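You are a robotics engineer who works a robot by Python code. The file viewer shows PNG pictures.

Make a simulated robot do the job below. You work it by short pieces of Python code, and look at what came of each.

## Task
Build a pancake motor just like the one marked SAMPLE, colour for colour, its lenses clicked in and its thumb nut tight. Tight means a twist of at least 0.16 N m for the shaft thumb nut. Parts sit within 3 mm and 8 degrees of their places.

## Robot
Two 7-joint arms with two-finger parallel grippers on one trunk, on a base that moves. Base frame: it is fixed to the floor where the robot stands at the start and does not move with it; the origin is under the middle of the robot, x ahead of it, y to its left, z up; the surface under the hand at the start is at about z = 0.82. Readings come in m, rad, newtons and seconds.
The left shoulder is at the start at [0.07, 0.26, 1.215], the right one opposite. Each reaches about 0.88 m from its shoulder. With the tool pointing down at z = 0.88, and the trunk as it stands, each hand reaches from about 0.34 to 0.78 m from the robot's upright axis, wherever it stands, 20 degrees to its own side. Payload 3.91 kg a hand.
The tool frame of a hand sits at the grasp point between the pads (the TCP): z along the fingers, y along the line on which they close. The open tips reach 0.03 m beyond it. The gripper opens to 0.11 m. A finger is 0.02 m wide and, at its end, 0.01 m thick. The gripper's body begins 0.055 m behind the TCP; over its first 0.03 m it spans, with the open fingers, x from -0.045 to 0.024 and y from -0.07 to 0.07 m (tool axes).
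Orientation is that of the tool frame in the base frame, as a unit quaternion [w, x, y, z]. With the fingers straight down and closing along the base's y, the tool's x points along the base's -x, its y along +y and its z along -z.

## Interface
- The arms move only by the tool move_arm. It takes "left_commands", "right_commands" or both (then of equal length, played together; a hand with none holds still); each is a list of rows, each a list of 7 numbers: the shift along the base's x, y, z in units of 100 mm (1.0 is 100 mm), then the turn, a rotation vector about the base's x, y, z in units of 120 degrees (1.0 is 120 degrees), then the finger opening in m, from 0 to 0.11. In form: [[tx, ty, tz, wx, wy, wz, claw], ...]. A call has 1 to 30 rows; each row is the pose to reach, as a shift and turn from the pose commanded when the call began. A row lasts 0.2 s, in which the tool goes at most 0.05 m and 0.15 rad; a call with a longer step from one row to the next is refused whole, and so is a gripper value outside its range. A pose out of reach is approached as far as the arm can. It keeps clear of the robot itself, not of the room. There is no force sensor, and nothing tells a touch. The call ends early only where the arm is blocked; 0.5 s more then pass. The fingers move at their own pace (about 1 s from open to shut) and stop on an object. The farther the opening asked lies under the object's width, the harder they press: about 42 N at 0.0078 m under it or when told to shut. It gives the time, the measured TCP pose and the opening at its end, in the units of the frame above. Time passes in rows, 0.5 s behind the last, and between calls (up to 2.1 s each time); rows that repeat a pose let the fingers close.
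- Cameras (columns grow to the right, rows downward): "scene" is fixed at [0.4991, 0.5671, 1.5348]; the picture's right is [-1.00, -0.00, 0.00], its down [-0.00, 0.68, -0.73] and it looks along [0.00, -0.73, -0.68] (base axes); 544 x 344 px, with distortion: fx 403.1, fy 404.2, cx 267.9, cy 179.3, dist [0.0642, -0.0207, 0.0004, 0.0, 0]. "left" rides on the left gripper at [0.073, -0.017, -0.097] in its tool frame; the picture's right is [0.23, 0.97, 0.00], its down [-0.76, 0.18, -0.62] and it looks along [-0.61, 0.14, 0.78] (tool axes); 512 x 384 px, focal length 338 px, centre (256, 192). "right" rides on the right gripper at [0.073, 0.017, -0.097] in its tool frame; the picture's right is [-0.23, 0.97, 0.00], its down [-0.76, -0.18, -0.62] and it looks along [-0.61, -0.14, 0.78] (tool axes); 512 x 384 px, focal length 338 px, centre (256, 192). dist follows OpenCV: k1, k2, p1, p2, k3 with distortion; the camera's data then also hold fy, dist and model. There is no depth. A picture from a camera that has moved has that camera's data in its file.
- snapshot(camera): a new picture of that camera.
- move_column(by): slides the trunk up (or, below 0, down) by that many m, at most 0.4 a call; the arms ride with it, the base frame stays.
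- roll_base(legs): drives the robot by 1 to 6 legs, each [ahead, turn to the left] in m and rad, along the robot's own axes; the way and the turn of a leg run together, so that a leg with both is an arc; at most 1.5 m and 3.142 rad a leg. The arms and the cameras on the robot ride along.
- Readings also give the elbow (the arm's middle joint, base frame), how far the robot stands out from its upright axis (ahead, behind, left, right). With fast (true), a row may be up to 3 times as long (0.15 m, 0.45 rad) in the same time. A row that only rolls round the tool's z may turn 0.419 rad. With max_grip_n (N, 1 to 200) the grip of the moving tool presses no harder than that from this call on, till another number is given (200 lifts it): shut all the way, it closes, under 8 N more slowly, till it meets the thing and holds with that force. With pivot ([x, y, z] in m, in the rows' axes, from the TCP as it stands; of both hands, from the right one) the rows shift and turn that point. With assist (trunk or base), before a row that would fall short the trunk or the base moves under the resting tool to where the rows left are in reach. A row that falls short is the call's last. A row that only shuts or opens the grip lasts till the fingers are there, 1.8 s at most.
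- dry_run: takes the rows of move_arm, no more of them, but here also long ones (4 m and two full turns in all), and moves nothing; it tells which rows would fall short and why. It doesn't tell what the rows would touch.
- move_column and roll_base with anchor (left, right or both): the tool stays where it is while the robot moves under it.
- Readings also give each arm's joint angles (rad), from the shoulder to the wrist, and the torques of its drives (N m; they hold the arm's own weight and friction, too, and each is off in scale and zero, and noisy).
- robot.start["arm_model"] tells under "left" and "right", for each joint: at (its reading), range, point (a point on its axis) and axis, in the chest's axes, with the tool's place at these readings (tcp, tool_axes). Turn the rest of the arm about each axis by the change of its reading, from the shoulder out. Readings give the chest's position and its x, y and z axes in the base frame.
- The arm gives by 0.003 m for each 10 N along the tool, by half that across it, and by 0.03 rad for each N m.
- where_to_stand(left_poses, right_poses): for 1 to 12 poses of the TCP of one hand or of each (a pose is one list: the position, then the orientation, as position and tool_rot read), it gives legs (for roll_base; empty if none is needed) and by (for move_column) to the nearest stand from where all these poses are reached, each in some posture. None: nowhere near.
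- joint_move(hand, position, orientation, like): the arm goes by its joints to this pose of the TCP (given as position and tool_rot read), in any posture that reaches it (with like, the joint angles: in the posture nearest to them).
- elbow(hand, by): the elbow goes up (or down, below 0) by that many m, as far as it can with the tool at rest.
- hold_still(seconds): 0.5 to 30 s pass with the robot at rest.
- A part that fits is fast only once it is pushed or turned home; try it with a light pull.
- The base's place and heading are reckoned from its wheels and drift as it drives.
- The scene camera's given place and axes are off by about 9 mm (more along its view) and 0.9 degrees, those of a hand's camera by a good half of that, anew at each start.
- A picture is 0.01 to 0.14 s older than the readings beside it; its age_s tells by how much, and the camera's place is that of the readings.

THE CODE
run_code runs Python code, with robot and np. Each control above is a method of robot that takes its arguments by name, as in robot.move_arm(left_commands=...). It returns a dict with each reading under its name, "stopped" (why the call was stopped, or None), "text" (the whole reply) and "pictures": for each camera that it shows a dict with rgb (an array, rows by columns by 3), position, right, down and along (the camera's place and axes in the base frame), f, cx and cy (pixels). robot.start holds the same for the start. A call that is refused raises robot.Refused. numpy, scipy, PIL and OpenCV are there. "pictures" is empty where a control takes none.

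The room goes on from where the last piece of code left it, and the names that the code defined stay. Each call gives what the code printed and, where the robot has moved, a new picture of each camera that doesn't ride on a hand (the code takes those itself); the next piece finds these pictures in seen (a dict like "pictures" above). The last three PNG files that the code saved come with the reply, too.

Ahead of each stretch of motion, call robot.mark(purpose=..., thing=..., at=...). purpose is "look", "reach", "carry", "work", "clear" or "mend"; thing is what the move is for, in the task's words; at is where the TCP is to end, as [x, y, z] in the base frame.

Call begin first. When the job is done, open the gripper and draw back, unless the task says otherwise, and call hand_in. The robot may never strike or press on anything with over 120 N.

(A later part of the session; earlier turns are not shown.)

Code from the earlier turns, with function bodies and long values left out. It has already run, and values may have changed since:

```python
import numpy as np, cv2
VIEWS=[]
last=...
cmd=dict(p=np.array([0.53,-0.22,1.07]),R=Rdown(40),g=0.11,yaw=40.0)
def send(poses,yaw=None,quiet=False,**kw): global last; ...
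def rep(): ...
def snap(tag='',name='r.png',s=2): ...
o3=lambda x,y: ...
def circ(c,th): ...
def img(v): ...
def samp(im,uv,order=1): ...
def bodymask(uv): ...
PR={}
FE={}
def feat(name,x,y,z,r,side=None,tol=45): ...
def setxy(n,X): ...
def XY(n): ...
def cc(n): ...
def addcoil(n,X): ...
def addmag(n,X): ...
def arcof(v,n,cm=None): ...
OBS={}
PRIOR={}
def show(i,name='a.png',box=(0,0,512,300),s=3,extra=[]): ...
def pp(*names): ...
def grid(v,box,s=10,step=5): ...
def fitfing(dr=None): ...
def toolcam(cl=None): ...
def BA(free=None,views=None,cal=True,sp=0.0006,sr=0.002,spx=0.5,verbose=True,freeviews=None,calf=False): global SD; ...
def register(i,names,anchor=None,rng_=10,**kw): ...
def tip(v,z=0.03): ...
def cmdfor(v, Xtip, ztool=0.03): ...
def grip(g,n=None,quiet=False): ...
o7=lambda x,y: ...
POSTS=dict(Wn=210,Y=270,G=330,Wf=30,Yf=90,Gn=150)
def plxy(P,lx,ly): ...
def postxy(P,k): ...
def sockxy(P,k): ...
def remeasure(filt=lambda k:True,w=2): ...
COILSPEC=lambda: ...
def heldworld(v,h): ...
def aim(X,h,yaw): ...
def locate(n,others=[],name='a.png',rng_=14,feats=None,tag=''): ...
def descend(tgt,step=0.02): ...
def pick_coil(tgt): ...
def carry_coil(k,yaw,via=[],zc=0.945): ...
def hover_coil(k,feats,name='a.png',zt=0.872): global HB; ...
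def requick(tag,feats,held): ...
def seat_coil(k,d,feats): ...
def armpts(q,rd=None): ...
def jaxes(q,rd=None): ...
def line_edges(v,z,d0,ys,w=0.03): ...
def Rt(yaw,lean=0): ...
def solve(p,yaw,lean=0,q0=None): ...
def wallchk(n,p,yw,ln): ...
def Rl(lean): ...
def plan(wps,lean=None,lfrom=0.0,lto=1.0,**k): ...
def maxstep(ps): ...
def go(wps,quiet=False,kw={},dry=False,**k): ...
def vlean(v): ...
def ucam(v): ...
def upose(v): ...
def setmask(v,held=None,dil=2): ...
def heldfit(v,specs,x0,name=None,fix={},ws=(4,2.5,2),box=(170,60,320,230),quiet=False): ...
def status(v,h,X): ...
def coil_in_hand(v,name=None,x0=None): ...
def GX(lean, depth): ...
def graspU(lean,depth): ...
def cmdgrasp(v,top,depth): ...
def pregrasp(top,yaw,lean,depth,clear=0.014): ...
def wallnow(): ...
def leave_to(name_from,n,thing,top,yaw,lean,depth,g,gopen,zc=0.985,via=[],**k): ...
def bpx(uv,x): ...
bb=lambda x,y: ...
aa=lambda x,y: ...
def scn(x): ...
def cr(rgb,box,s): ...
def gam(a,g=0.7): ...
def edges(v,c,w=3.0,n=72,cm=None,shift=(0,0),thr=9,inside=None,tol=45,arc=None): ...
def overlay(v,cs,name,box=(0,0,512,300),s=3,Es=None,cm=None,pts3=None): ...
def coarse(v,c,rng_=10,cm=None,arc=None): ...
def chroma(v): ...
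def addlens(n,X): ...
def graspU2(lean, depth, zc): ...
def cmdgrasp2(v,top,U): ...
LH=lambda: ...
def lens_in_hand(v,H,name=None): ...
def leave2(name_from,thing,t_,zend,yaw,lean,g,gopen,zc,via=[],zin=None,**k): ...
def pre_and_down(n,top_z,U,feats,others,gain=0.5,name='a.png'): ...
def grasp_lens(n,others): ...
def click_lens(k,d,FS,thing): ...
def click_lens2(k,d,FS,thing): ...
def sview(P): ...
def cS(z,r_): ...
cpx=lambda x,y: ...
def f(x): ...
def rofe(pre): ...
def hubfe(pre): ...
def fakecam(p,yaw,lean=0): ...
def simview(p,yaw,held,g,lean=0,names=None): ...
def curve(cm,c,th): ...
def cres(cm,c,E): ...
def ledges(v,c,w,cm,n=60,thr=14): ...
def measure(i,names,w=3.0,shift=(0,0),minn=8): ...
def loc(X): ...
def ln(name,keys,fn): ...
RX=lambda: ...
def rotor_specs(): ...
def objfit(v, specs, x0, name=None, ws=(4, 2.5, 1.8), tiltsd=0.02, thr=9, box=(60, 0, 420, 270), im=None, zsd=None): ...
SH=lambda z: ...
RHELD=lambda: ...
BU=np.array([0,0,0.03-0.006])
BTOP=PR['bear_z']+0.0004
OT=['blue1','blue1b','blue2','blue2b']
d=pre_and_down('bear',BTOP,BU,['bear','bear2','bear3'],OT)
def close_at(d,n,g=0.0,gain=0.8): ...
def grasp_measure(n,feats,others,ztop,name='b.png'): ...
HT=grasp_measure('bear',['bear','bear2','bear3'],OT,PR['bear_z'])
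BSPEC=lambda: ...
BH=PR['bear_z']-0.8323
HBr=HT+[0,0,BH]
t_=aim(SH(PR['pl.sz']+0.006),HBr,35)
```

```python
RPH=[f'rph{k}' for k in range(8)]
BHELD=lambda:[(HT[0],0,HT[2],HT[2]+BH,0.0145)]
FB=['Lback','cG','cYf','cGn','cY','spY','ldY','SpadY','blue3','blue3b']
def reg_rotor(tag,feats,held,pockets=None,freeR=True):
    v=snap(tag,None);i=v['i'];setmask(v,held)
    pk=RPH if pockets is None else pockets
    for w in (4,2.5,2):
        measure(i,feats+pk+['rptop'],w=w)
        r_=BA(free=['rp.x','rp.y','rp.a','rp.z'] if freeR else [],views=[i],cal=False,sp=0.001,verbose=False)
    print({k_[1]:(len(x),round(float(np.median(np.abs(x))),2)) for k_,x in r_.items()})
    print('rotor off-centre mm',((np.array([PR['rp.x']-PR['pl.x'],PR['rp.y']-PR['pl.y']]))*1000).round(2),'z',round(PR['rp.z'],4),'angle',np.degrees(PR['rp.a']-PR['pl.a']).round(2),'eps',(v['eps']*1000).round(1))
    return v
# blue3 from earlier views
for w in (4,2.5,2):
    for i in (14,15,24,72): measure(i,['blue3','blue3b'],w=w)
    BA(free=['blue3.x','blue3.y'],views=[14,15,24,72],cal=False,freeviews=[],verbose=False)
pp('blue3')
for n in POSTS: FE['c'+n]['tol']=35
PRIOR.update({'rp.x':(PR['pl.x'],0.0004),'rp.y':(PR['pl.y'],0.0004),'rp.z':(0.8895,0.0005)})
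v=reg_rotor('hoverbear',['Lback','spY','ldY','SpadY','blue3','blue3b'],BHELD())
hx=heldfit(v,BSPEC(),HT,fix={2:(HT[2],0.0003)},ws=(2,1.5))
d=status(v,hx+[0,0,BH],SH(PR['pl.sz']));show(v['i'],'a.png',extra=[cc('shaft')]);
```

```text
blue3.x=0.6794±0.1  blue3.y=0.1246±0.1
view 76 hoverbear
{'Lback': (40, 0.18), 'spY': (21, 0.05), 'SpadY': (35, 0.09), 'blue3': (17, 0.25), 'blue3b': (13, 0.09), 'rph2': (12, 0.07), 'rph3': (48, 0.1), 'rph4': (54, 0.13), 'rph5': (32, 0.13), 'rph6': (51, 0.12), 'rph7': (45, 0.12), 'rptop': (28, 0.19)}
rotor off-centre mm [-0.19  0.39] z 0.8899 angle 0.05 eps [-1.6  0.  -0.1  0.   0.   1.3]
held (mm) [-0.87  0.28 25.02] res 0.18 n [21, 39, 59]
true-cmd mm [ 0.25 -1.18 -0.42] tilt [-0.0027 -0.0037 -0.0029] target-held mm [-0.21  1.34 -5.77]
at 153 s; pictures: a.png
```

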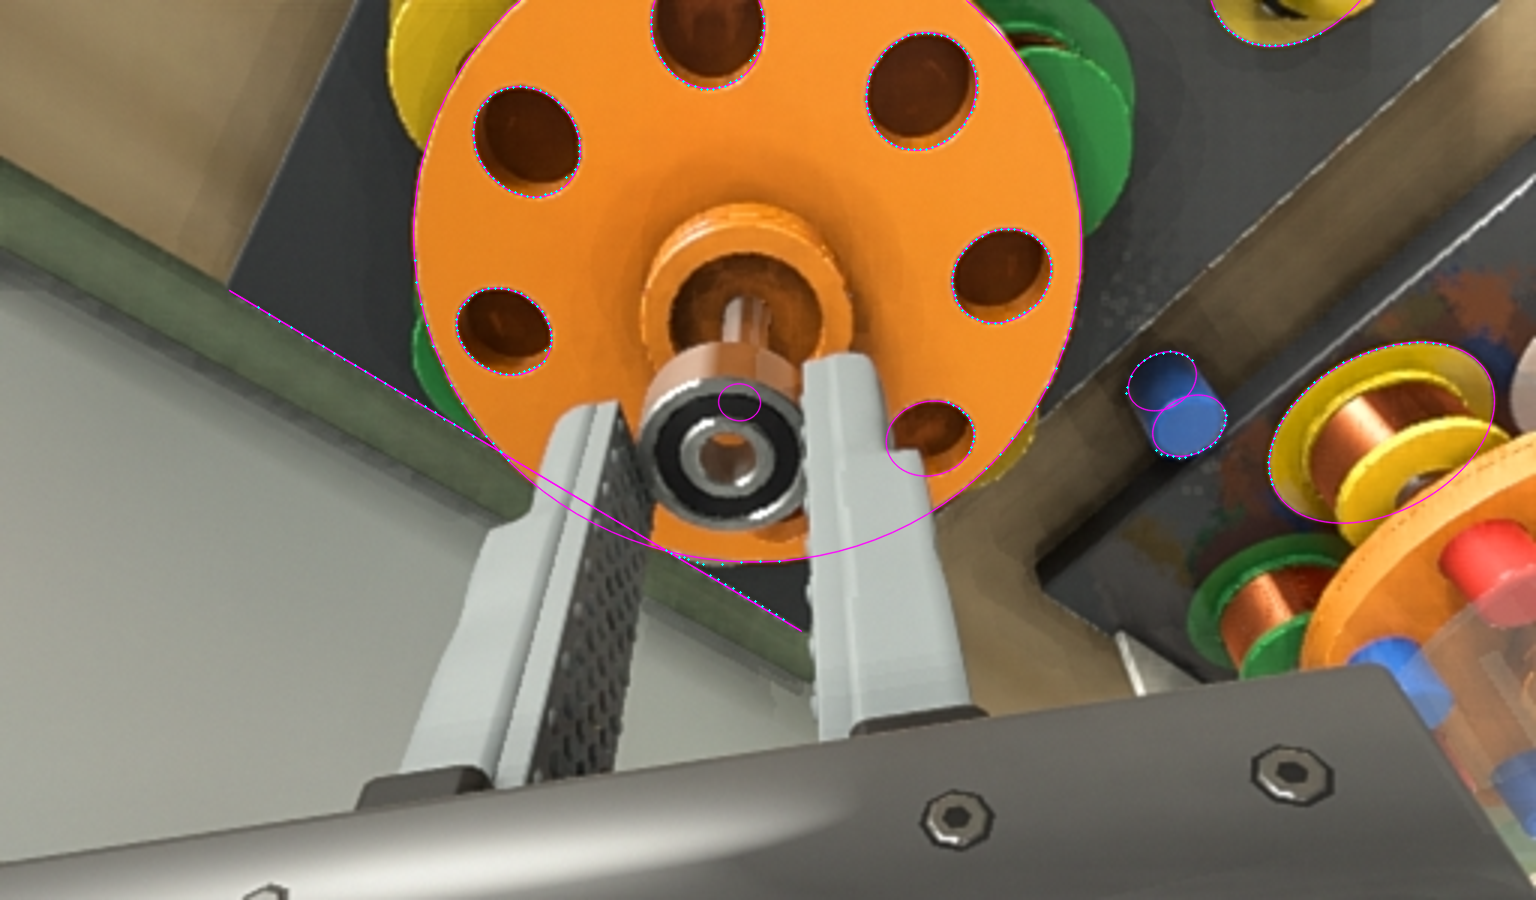

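```python
FB=['Lback','spY','ldY','SpadY','blue3','blue3b']+RPH+['rptop']
p0=cmd['p']+[d[0]*0.85,d[1]*0.85,0];g0=-d[2]
send([(p0+[0,0,-dz],cmd['R'],0.0) for dz in [0.001,0.0035,g0,g0+0.002,g0+0.004]])
v=requick('inbear',FB,BHELD());h2=heldfit(v,BSPEC(),hx,fix={0:(hx[0],0.0002)},ws=(3,2,1.5))
d=status(v,h2+[0,0,BH],SH(PR['pl.sz']));show(v['i'],'a.png',s=2)
ZFLOOR=PR['rp.z']+PR['ro.fz']
if d[2]>0.0022 and abs(h2[2]-hx[2])<0.001:
    dz=(PR['pl.sz']-d[2])-ZFLOOR+0.001
    p0=cmd['p']+[d[0]*0.6,d[1]*0.6,0]
    send([(p0+[0,0,-dz*f_],cmd['R'],0.0) for f_ in [0.12,0.35,0.6,0.8,0.93,1.0]])
    v=requick('seatbear',FB,BHELD());h2=heldfit(v,BSPEC(),hx,fix={0:(hx[0],0.0002)},ws=(3,2,1.5))
    d=status(v,h2+[0,0,BH],SH(ZFLOOR));show(v['i'],'b.png',s=3)
```

```text
t 153.9 pos [0.6754 0.0057 0.9597] err mm [-0.9 -1.4 -0.9] rot [-0.003 -0.003 -0.002] gap 0.0266 
  q [ 1.433  0.532 -1.845  1.412 -1.213 -0.068  2.29 ] tq [23.84  1.45  7.51 -0.81  0.04 -0.46  0.08]
view 77 inbear
held (mm) [-0.74  0.33 24.75] res 0.17 n [22, 37, 59]
true-cmd mm [-0.57 -0.41  0.22] tilt [-0.0038 -0.0039 -0.0024] target-held mm [ 0.93 -0.49  3.09]
t 155.3 pos [0.676  0.0057 0.9327] err mm [-0.8 -1.1  2.3] rot [-0.003 -0.003 -0.002] gap 0.0266 
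  q [ 1.379  0.515 -1.855  1.346 -1.168 -0.084  2.246] tq [21.63  1.27  6.45 -1.15  0.41 -0.52 -0.06]
view 78 seatbear
held (mm) [-0.68  0.38 24.63] res 0.28 n [18, 37, 54]
true-cmd mm [-0.18 -0.61  1.49] tilt [-0.0038 -0.0028 -0.0022] target-held mm [ 0.1  -0.01 -0.4 ]
at 155 s; pictures: scene, a.png, b.png
```

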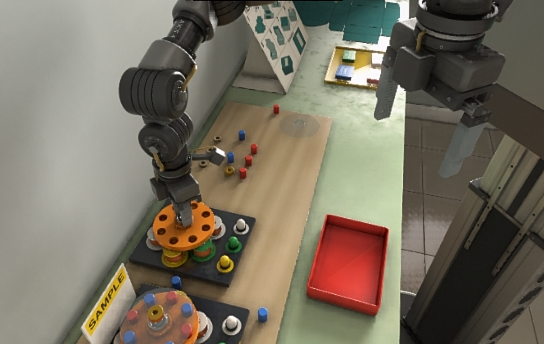

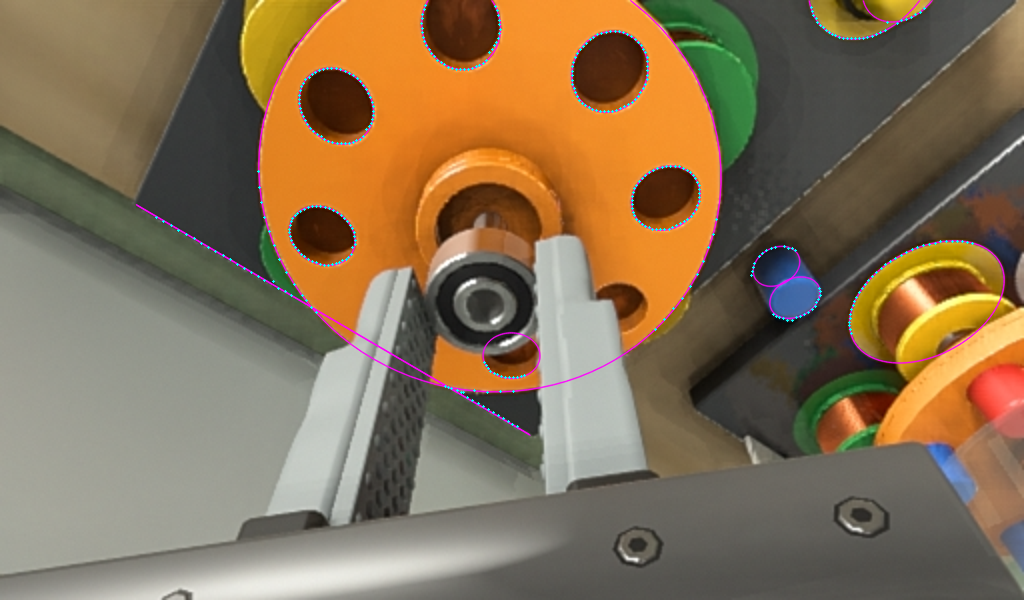

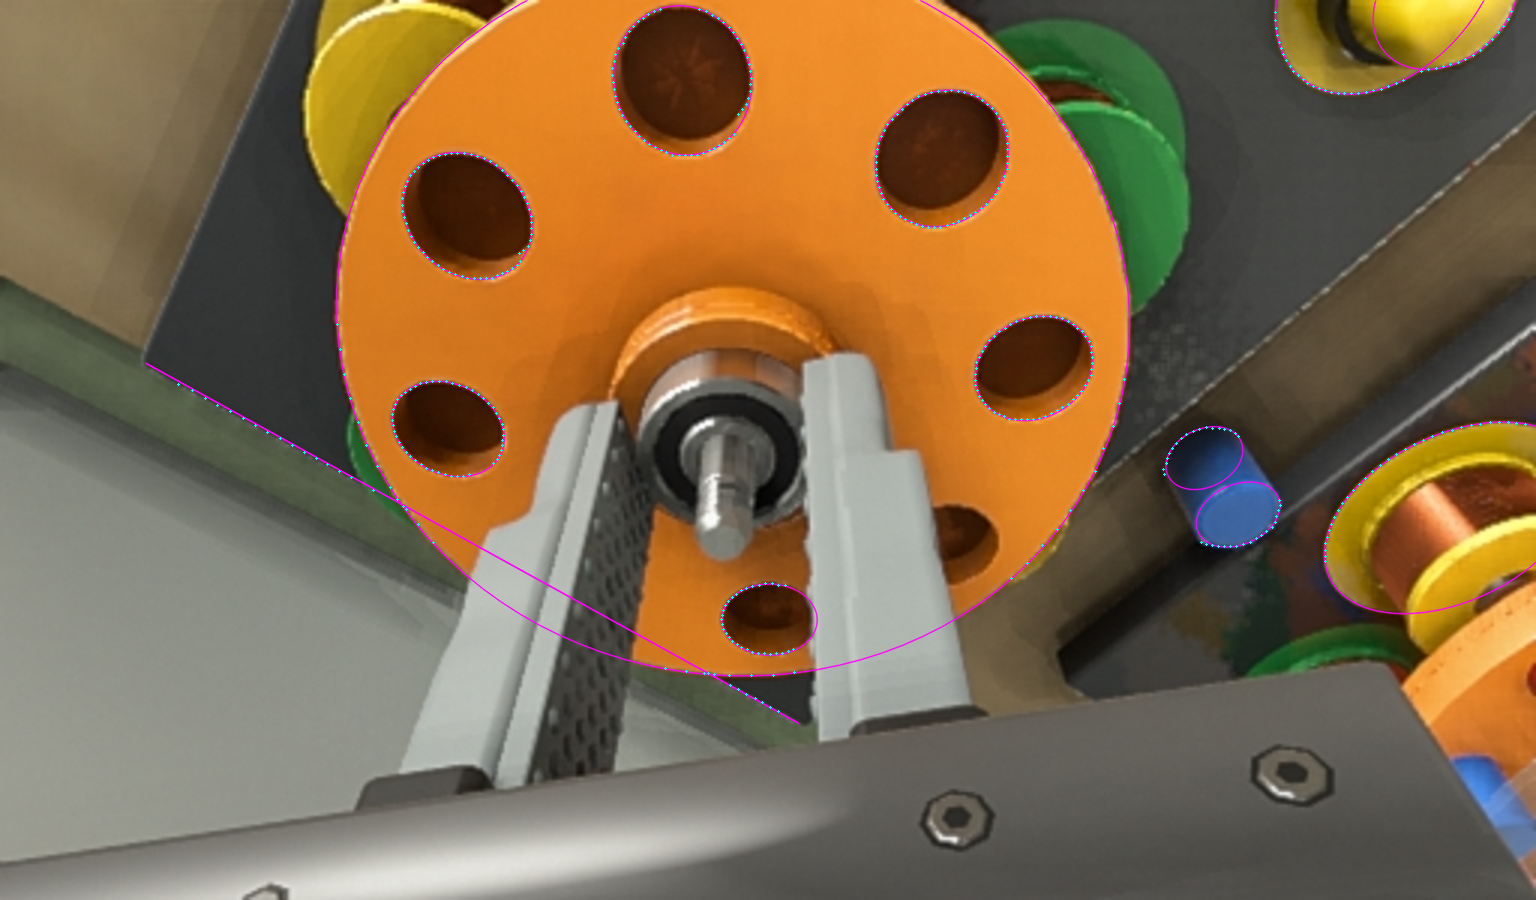

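```python
MDEP=0.011;MTOP=PR['mag_z']+0.0006;MH=PR['mag_z']-PR['mag_z0']
def MU(lean): return graspU2(lean,MDEP,0.03-MDEP/2)
t_=aim(np.r_[XY('blue3'),MTOP+MDEP+0.016],MU(0),75)
leave2('bearing','blue magnet',t_,0.876,75,0,0.032,0.036,0.98,zin=0.975,yfrom=0.15,yto=0.7,rad=0.025)
```

```text
t 159.0 pos [0.6783 0.1264 0.9035] err mm [-1.1  1.8  0.4] rot [-0.004  0.002 -0.002] gap 0.0317 
  q [ 1.349  0.12  -2.002  0.859 -1.082  0.117  1.522] tq [26.    0.9   5.47 -2.25 -0.03 -0.43  0.01]
wall ext [0.618 0.665 0.659]
at 159 s; pictures: scene
```

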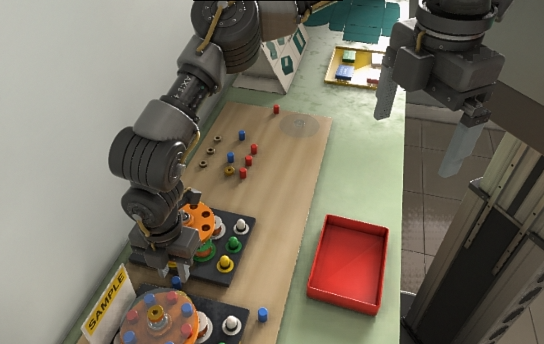

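```python
OT=['SpadY','SpadG','SpadWn','ScY','cYf','padYf']
d=pre_and_down('blue3',MTOP,MU(0),['blue3','blue3b'],OT)
```

```text
view 79 preblue3
shift [-2. -1.] eps [-0.6  0.7  1.1 -1.1  1.6  0.9] good True
view 80 downblue3
true-cmd mm [0.55 1.01 0.17] tilt [-0.0045  0.0025  0.0011] target-held mm [-1.03  0.17  0.2 ]
at 160 s; pictures: scene, b.png, a.png
```

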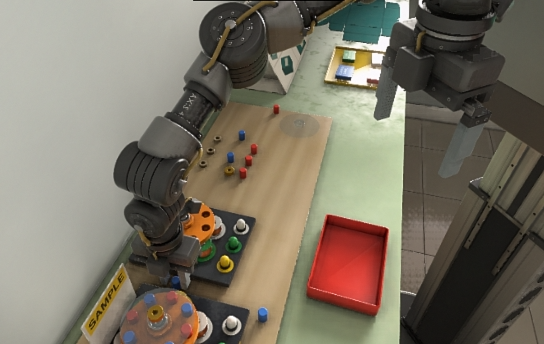

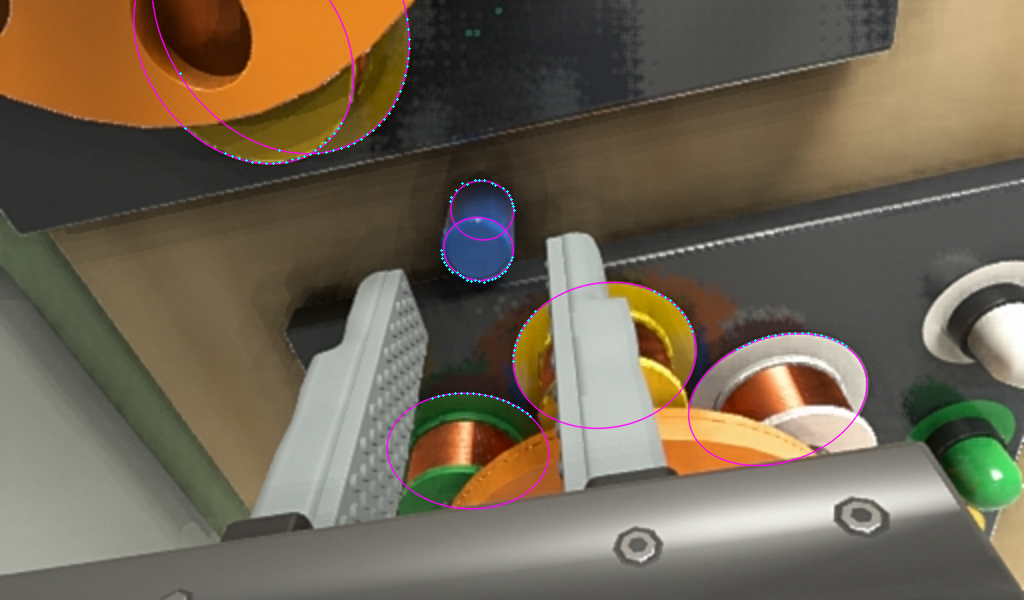

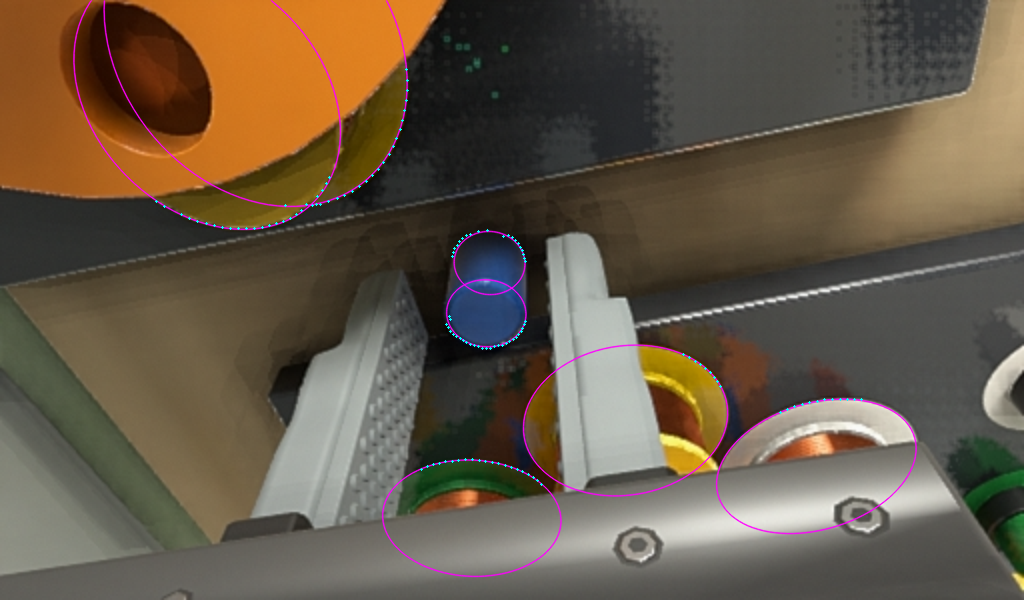

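```python
def pocket(k): return cc(f'rph{k}')[:3]
MSPEC=lambda:[(0,PR['mag_r'],(85,70),60),(MH,PR['mag_r'],(-95,75),0)]
def pick_mag(n,d,OT):
    close_at([d[0],d[1],0],25)
    assert 0.015<last['right_finger_gap']<0.0195
    H=grasp_measure(n,[n,n+'b'],OT,PR['mag_z']); H[1]=0.0002
    return H
def carry_mag(k,yaw,thing,via=[],zc=0.962,**kw):
    t_=aim(pocket(k)+[0,0,0.006],HT+[0,0,MH+0.001],yaw)
    robot.mark(purpose='carry',thing=thing,at=[float(t_[0]),float(t_[1]),0.923])
    kk=dict(yaw=yaw,rad=0.025,yfrom=0.15,yto=0.85);kk.update(kw)
    go([np.r_[cmd['p'][:2],zc if not via else min(zc,0.93)]]+via+[np.r_[t_[:2],zc],t_],**kk);wallnow()
HT=pick_mag('blue3',d,OT)
carry_mag(1,62,'blue magnet')
```

```text
t 161.2 pos [0.6787 0.1248 0.8764] err mm [-0.4  1.2  0.7] rot [-0.004  0.002 -0.002] gap 0.0168 
  q [ 1.295  0.087 -2.026  0.754 -1.042  0.138  1.477] tq [25.91  0.68  4.83 -1.94 -0.09 -0.34  0.01]
view 81 graspblue3
top in hand [-0.04 -0.27 20.02] moved [-0.2 -0.2] eps [ 0.2 -1.2 -0.  -2.1  0.8  2.2]
t 163.0 pos [0.7182 0.0301 0.9386] err mm [-1.5 -0.5 -1.1] rot [-0.002 -0.004  0.002] gap 0.0168 
  q [ 1.415  0.393 -1.929  1.079 -1.136  0.063  1.656] tq [25.74  2.39  6.75 -1.65  0.09 -0.44  0.07]
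wall ext [0.671 0.736 0.73 ]
at 163 s; pictures: scene, b.png
```

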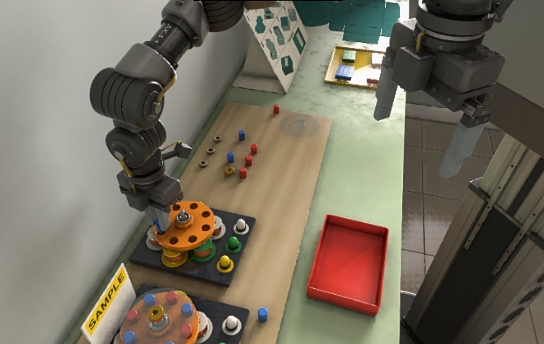

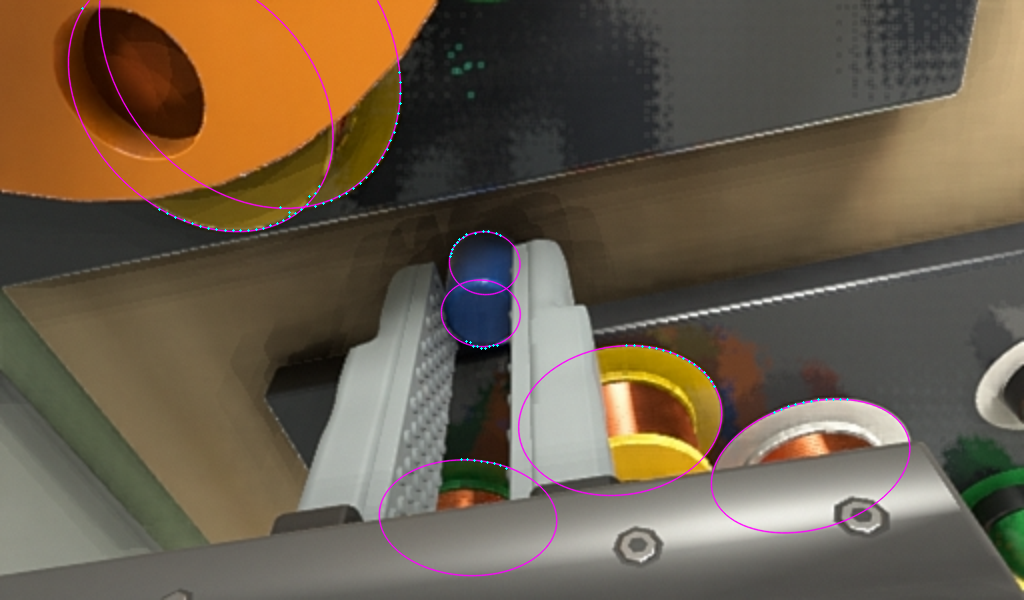

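```python
MHELD=lambda:[(HT[0],0,HT[2],HT[2]+MH,0.0095)]
FILLED=set()
def openpk(): return [f'rph{k}' for k in range(8) if k not in FILLED]
def mag_in_hand(v,name=None,H=None,zfix=True):
    H=HT if H is None else H
    return heldfit(v,MSPEC(),H,name,fix=({2:(H[2],0.0002)} if zfix else {0:(H[0],0.0002)}),ws=(2.5,1.5),box=(200,90,290,200))
v=reg_rotor('hoverm1',['Lback','SpadY','SpadG','SpadWn'],MHELD(),openpk())
hx=mag_in_hand(v,'b.png')
d=status(v,hx+[0,0,MH+0.001],pocket(1));show(v['i'],'a.png');
```

```text
view 82 hoverm1
{'Lback': (35, 0.21), 'SpadY': (36, 0.15), 'SpadG': (31, 0.07), 'rph0': (58, 0.13), 'rph2': (49, 0.13), 'rph3': (60, 0.16), 'rph7': (14, 0.35), 'rptop': (33, 0.16), 'rph1': (14, 0.07)}
rotor off-centre mm [ 0.15 -0.12] z 0.8901 angle 0.05 eps [ 0.2  0.   0.8 -0.  -1.4  1.3]
held (mm) [ 0.31  0.23 20.  ] res 0.07 n [11, 30]
true-cmd mm [-0.7  -0.25 -0.25] tilt [-0.0011 -0.0013  0.0011] target-held mm [ 1.16  0.08 -5.62]
at 163 s; pictures: b.png, a.png
```

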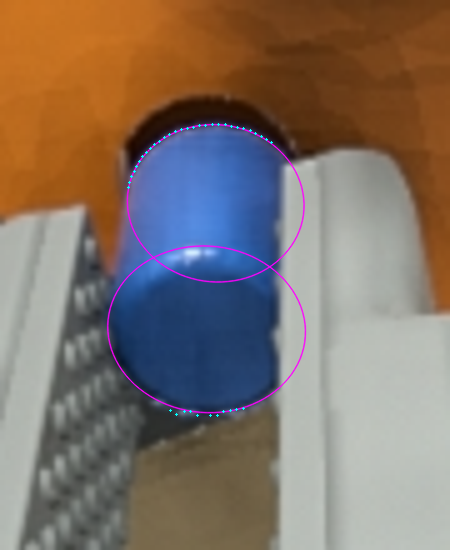

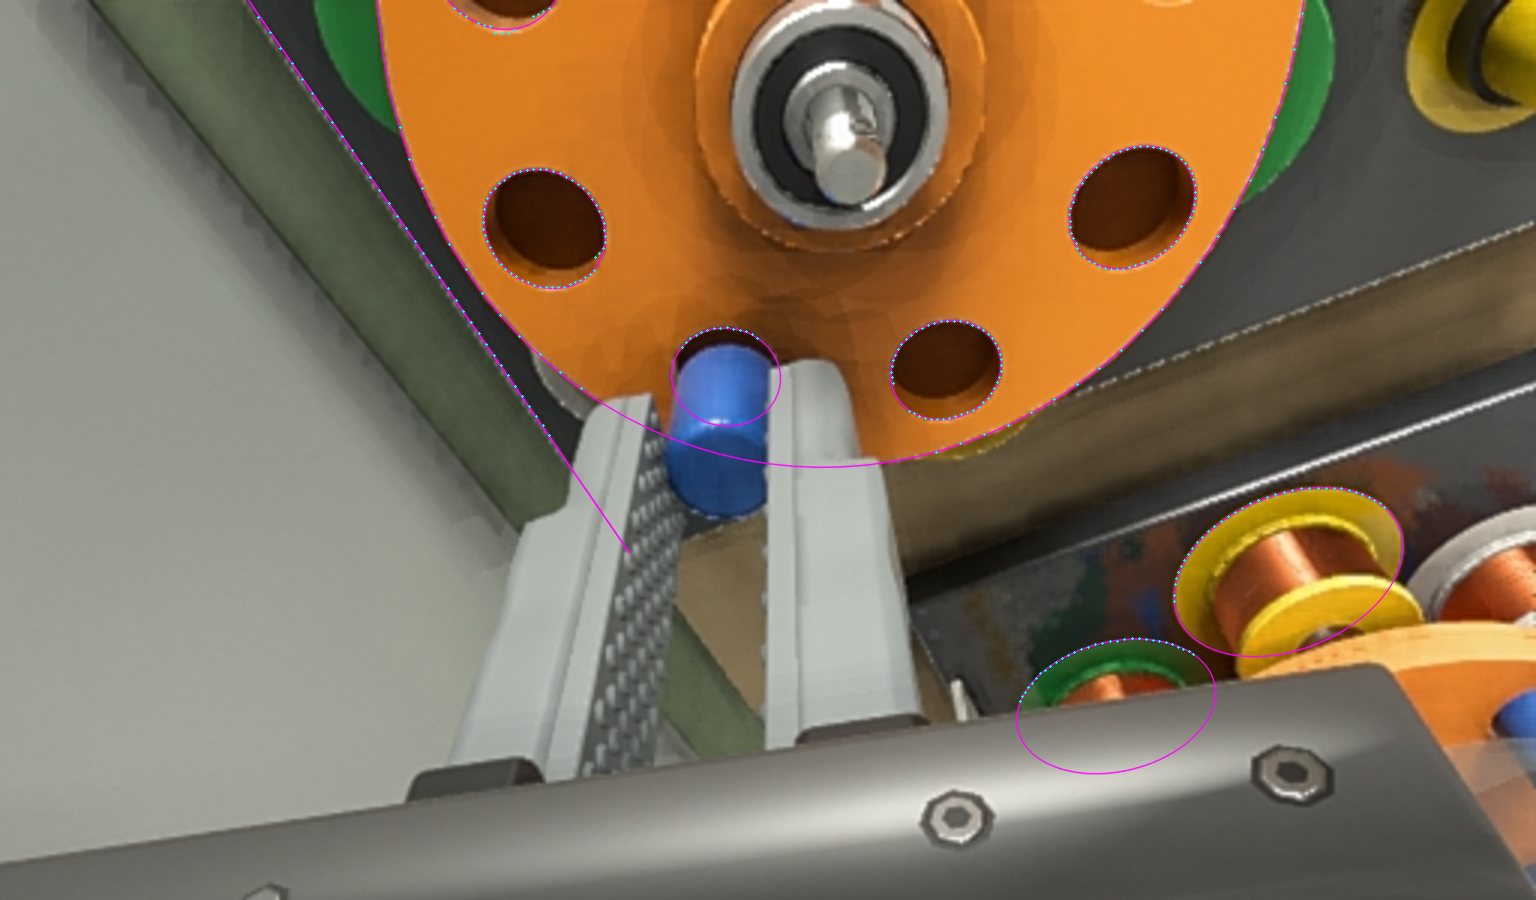

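```python
PDEP=0.0098
def insert_mag(k,d,hx,feats):
    p0=cmd['p']+[d[0]*0.85,d[1]*0.85,0];g0=-d[2]
    send([(p0+[0,0,-dz],cmd['R'],0.0) for dz in [0.001,0.6*g0,g0+0.0005,g0+0.0025,g0+0.0045]],quiet=True)
    v=requick('inm',feats+openpk()+['rptop'],MHELD());OBS.pop((v['i'],f'rph{k}'),None)
    h2=heldfit(v,MSPEC()[:1],hx,fix={0:(hx[0],0.0001),1:(hx[1],0.0002)},ws=(3,2,1.5))
    d=status(v,h2+[0,0,MH+0.001],pocket(k));show(v['i'],'a.png',s=2)
    if d[2]<0.0022 or abs(h2[2]-hx[2])>0.0012: print('NOT IN');rep();return False
    dz=PDEP-d[2]
    p0=cmd['p']+[d[0]*0.5,d[1]*0.5,0]
    send([(p0+[0,0,-dz*f_],cmd['R'],0.0) for f_ in [0.4,0.8,1.0]],quiet=True)
    v=requick('seatm',feats+openpk()+['rptop'],MHELD())
    h2=heldfit(v,MSPEC()[:1],hx,fix={0:(hx[0],0.0001),1:(hx[1],0.0002)},ws=(3,2,1.5))
    d=status(v,h2+[0,0,MH+0.001],pocket(k));show(v['i'],'a.png',s=2);rep()
    ok=d[2]>PDEP-0.0025
    if ok: FILLED.add(k)
    return ok
ok=insert_mag(1,d,hx,['Lback','SpadY','SpadG']);print(ok)
```

```text
view 83 inm
held (mm) [ 0.3   0.23 19.14] res 0.0 n [12]
true-cmd mm [-0.54 -0.14  0.11] tilt [-0.0004 -0.0003 -0.0006] target-held mm [ 0.07 -0.13  3.29]
view 84 seatm
held (mm) [ 0.3   0.24 19.15] res 0.01 n [12]
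true-cmd mm [-0.22  0.04  1.56] tilt [-0.0003  0.0025  0.0032] target-held mm [-0.17 -0.25  8.35]
t 165.4 pos [0.7199 0.0299 0.925 ] err mm [-0.9 -0.7  1.9] rot [0.002 0.001 0.002] gap 0.0168 
  q [ 1.4    0.37  -1.97   1.035 -1.091  0.087  1.651] tq [23.83  1.69  5.81 -1.43  0.11 -0.43  0.05]
True
at 165 s; pictures: scene, a.png
```

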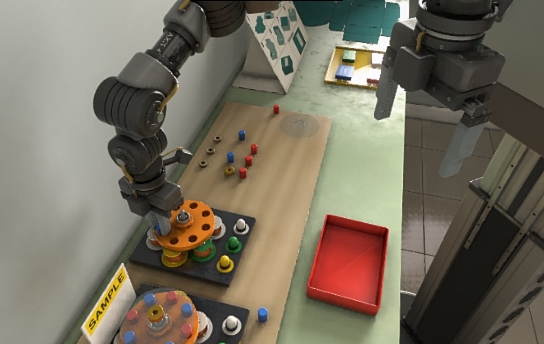

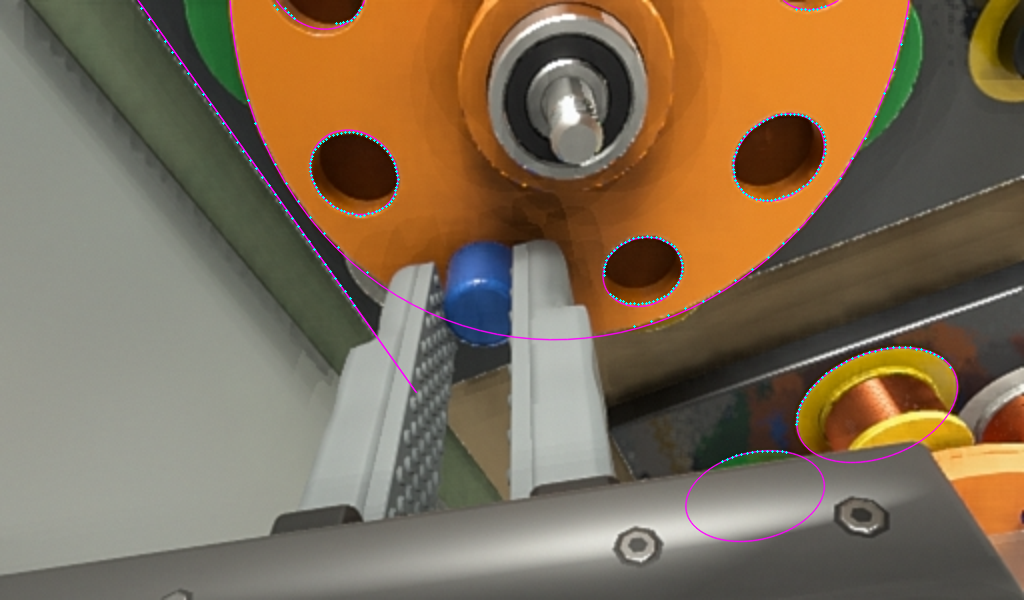

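```python
import inspect
print(cmd)
print(MTOP,MDEP,MH,FILLED,PDEP, OT)
for n in ['blue1','blue2','blue3','blue4','red1','red2','red3','red4','nut']:
    try: print(n,XY(n))
    except Exception as e: print(n,e)
```

```text
{'p': array([0.7208, 0.0306, 0.9231]), 'R': Rotation.from_matrix(array([[-0.4695, -0.8829,  0.    ],
                            [-0.8829,  0.4695,  0.    ],
                            [-0.    ,  0.    , -1.    ]])), 'g': 0.0, 'yaw': 62, 'lean': 0}
0.857112736632765 0.011 0.022824793469327753 {1} 0.0098 ['SpadY', 'SpadG', 'SpadWn', 'ScY', 'cYf', 'padYf']
blue1 [ 0.5745 -0.3531]
blue2 [ 0.5998 -0.2567]
blue3 [0.6794 0.1246]
blue4 [0.5084 0.1899]
red1 [ 0.5642 -0.1957]
red2 [ 0.5515 -0.244 ]
red3 [ 0.5389 -0.292 ]
red4 [ 0.4765 -0.485 ]
nut [ 0.6004 -0.2057]
at 165 s; pictures: none, as the robot has not moved
```

```python
from PIL import Image
sc=robot.snapshot(camera='scene')['pictures']['scene']
Image.fromarray(sc['rgb']).resize((1632,1032),Image.LANCZOS).save('s.png')
v=snap('check','r.png')
print(last['text'])
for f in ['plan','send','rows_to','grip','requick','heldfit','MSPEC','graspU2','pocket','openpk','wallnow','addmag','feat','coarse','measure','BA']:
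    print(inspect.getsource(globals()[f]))
```

```text
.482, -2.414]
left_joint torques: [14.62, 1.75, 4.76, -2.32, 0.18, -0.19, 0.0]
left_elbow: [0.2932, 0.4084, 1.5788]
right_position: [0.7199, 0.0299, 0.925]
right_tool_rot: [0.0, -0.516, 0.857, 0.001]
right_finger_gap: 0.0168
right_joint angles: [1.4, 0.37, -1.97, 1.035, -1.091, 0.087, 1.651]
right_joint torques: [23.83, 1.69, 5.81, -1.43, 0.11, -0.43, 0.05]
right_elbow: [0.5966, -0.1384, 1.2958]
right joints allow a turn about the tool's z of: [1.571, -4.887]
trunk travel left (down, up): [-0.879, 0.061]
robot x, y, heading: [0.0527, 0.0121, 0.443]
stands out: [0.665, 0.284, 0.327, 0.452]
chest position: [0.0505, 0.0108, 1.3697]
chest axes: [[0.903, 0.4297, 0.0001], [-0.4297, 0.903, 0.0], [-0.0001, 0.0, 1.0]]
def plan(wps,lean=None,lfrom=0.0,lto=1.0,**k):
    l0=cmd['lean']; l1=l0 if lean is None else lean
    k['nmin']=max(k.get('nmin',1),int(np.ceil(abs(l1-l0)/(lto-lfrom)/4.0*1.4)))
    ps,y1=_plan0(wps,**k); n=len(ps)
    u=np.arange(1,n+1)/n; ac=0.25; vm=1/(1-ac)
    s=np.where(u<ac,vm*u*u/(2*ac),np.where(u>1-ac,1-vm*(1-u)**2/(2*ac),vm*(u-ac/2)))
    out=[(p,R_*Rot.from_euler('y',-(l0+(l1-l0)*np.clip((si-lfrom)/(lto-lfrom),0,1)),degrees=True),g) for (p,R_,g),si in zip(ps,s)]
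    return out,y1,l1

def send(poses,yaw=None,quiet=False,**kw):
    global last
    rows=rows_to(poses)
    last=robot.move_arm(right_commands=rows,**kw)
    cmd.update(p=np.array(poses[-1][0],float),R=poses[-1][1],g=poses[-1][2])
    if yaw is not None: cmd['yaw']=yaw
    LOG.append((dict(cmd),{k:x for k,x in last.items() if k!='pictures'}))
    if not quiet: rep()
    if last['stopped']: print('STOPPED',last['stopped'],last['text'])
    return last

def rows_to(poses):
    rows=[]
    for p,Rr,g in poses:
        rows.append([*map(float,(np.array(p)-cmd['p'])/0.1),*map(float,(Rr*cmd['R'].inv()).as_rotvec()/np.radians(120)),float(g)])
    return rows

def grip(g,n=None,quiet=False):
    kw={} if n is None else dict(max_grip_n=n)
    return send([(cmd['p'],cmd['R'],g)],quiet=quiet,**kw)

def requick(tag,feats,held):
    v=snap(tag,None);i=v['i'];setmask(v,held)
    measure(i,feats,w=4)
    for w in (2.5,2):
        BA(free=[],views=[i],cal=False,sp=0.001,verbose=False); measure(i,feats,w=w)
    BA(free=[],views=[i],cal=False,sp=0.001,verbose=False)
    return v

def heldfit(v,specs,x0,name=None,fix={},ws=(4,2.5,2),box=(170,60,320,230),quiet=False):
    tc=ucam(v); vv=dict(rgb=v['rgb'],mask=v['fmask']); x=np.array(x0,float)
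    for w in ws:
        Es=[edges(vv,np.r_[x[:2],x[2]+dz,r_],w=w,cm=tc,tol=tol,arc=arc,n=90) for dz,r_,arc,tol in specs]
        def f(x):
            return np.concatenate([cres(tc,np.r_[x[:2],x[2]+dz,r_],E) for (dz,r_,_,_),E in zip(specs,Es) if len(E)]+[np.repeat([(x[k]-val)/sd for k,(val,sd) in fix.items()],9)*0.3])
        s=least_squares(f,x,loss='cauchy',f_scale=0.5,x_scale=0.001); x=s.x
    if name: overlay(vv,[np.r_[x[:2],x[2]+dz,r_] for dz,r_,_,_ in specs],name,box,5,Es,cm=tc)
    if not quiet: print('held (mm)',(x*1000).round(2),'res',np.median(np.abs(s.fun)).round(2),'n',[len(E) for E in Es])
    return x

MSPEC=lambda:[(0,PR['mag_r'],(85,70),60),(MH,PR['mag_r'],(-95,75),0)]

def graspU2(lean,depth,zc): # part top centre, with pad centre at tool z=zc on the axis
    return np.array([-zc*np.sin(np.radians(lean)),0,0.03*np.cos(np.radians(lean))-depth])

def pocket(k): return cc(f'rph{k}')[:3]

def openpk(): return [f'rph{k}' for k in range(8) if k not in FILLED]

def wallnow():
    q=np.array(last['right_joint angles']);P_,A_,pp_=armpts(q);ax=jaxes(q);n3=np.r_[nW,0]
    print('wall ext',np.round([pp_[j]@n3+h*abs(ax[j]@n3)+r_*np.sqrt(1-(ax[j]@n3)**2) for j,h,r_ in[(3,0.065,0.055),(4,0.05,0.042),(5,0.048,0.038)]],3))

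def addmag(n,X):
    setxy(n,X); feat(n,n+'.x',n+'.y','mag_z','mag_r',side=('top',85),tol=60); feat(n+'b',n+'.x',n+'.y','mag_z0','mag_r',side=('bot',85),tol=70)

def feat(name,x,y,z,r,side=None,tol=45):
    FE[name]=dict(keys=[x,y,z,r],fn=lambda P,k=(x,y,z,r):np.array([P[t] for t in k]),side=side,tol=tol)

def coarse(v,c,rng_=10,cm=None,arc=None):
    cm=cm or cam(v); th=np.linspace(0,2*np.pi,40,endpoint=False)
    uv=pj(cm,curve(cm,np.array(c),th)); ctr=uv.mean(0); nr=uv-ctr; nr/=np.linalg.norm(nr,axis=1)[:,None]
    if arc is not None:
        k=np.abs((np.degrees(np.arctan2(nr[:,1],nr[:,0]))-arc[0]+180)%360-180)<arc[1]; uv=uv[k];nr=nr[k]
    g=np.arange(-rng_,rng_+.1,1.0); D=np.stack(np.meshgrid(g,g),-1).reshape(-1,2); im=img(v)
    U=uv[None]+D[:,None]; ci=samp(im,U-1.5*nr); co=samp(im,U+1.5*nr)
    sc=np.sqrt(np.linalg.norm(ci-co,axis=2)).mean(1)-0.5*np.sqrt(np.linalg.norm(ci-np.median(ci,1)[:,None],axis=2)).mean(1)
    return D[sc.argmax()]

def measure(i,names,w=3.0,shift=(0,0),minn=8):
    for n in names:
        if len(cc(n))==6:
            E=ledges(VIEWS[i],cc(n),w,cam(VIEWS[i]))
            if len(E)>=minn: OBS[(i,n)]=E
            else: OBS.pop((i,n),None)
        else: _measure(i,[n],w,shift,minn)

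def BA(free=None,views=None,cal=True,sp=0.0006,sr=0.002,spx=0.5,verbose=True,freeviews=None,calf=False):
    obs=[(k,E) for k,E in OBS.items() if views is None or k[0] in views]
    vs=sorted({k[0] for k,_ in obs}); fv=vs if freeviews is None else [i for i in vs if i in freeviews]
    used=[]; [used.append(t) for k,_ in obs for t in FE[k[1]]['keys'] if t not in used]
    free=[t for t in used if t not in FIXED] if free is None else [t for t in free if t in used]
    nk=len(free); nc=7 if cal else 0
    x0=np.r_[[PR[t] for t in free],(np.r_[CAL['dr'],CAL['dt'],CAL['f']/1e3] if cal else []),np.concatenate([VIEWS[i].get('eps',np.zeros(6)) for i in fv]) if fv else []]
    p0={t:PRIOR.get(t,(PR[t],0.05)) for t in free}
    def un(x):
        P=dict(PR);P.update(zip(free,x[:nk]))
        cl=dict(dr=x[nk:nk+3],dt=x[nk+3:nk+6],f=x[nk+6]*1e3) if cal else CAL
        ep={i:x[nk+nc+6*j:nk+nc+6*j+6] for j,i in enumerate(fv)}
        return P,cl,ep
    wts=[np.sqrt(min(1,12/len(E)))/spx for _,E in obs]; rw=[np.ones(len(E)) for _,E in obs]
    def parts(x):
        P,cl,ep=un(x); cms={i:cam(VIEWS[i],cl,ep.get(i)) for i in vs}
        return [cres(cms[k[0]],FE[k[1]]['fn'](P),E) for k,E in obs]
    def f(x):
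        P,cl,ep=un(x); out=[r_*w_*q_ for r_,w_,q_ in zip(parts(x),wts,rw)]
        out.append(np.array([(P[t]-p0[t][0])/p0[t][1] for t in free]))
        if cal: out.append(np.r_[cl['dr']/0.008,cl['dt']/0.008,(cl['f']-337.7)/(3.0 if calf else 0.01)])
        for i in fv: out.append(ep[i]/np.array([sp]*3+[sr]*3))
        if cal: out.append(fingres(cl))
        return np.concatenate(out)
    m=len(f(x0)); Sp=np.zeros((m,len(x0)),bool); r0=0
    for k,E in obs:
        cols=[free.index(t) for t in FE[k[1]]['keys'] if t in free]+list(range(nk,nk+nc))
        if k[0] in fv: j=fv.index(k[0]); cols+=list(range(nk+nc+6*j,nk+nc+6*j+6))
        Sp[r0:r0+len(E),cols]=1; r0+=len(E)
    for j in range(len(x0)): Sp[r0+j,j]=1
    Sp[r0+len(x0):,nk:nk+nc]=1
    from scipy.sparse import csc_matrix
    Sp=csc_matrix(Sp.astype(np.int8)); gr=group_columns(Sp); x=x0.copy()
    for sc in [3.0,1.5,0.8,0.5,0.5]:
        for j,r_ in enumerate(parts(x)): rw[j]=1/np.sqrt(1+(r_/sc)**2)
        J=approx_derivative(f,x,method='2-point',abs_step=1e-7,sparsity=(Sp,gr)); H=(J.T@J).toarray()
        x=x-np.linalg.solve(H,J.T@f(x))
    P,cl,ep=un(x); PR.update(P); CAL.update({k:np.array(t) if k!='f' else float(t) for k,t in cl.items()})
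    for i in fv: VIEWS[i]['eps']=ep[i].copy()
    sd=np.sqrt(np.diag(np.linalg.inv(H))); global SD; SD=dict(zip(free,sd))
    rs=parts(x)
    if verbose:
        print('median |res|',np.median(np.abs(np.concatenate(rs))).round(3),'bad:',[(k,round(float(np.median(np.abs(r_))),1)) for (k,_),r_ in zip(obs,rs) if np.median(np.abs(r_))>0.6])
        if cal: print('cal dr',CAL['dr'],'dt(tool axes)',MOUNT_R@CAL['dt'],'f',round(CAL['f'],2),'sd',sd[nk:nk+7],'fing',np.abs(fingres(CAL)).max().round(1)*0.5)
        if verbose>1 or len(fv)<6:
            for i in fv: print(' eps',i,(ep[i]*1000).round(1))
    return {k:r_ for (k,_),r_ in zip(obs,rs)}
at 165 s; pictures: s.png, r.png
```

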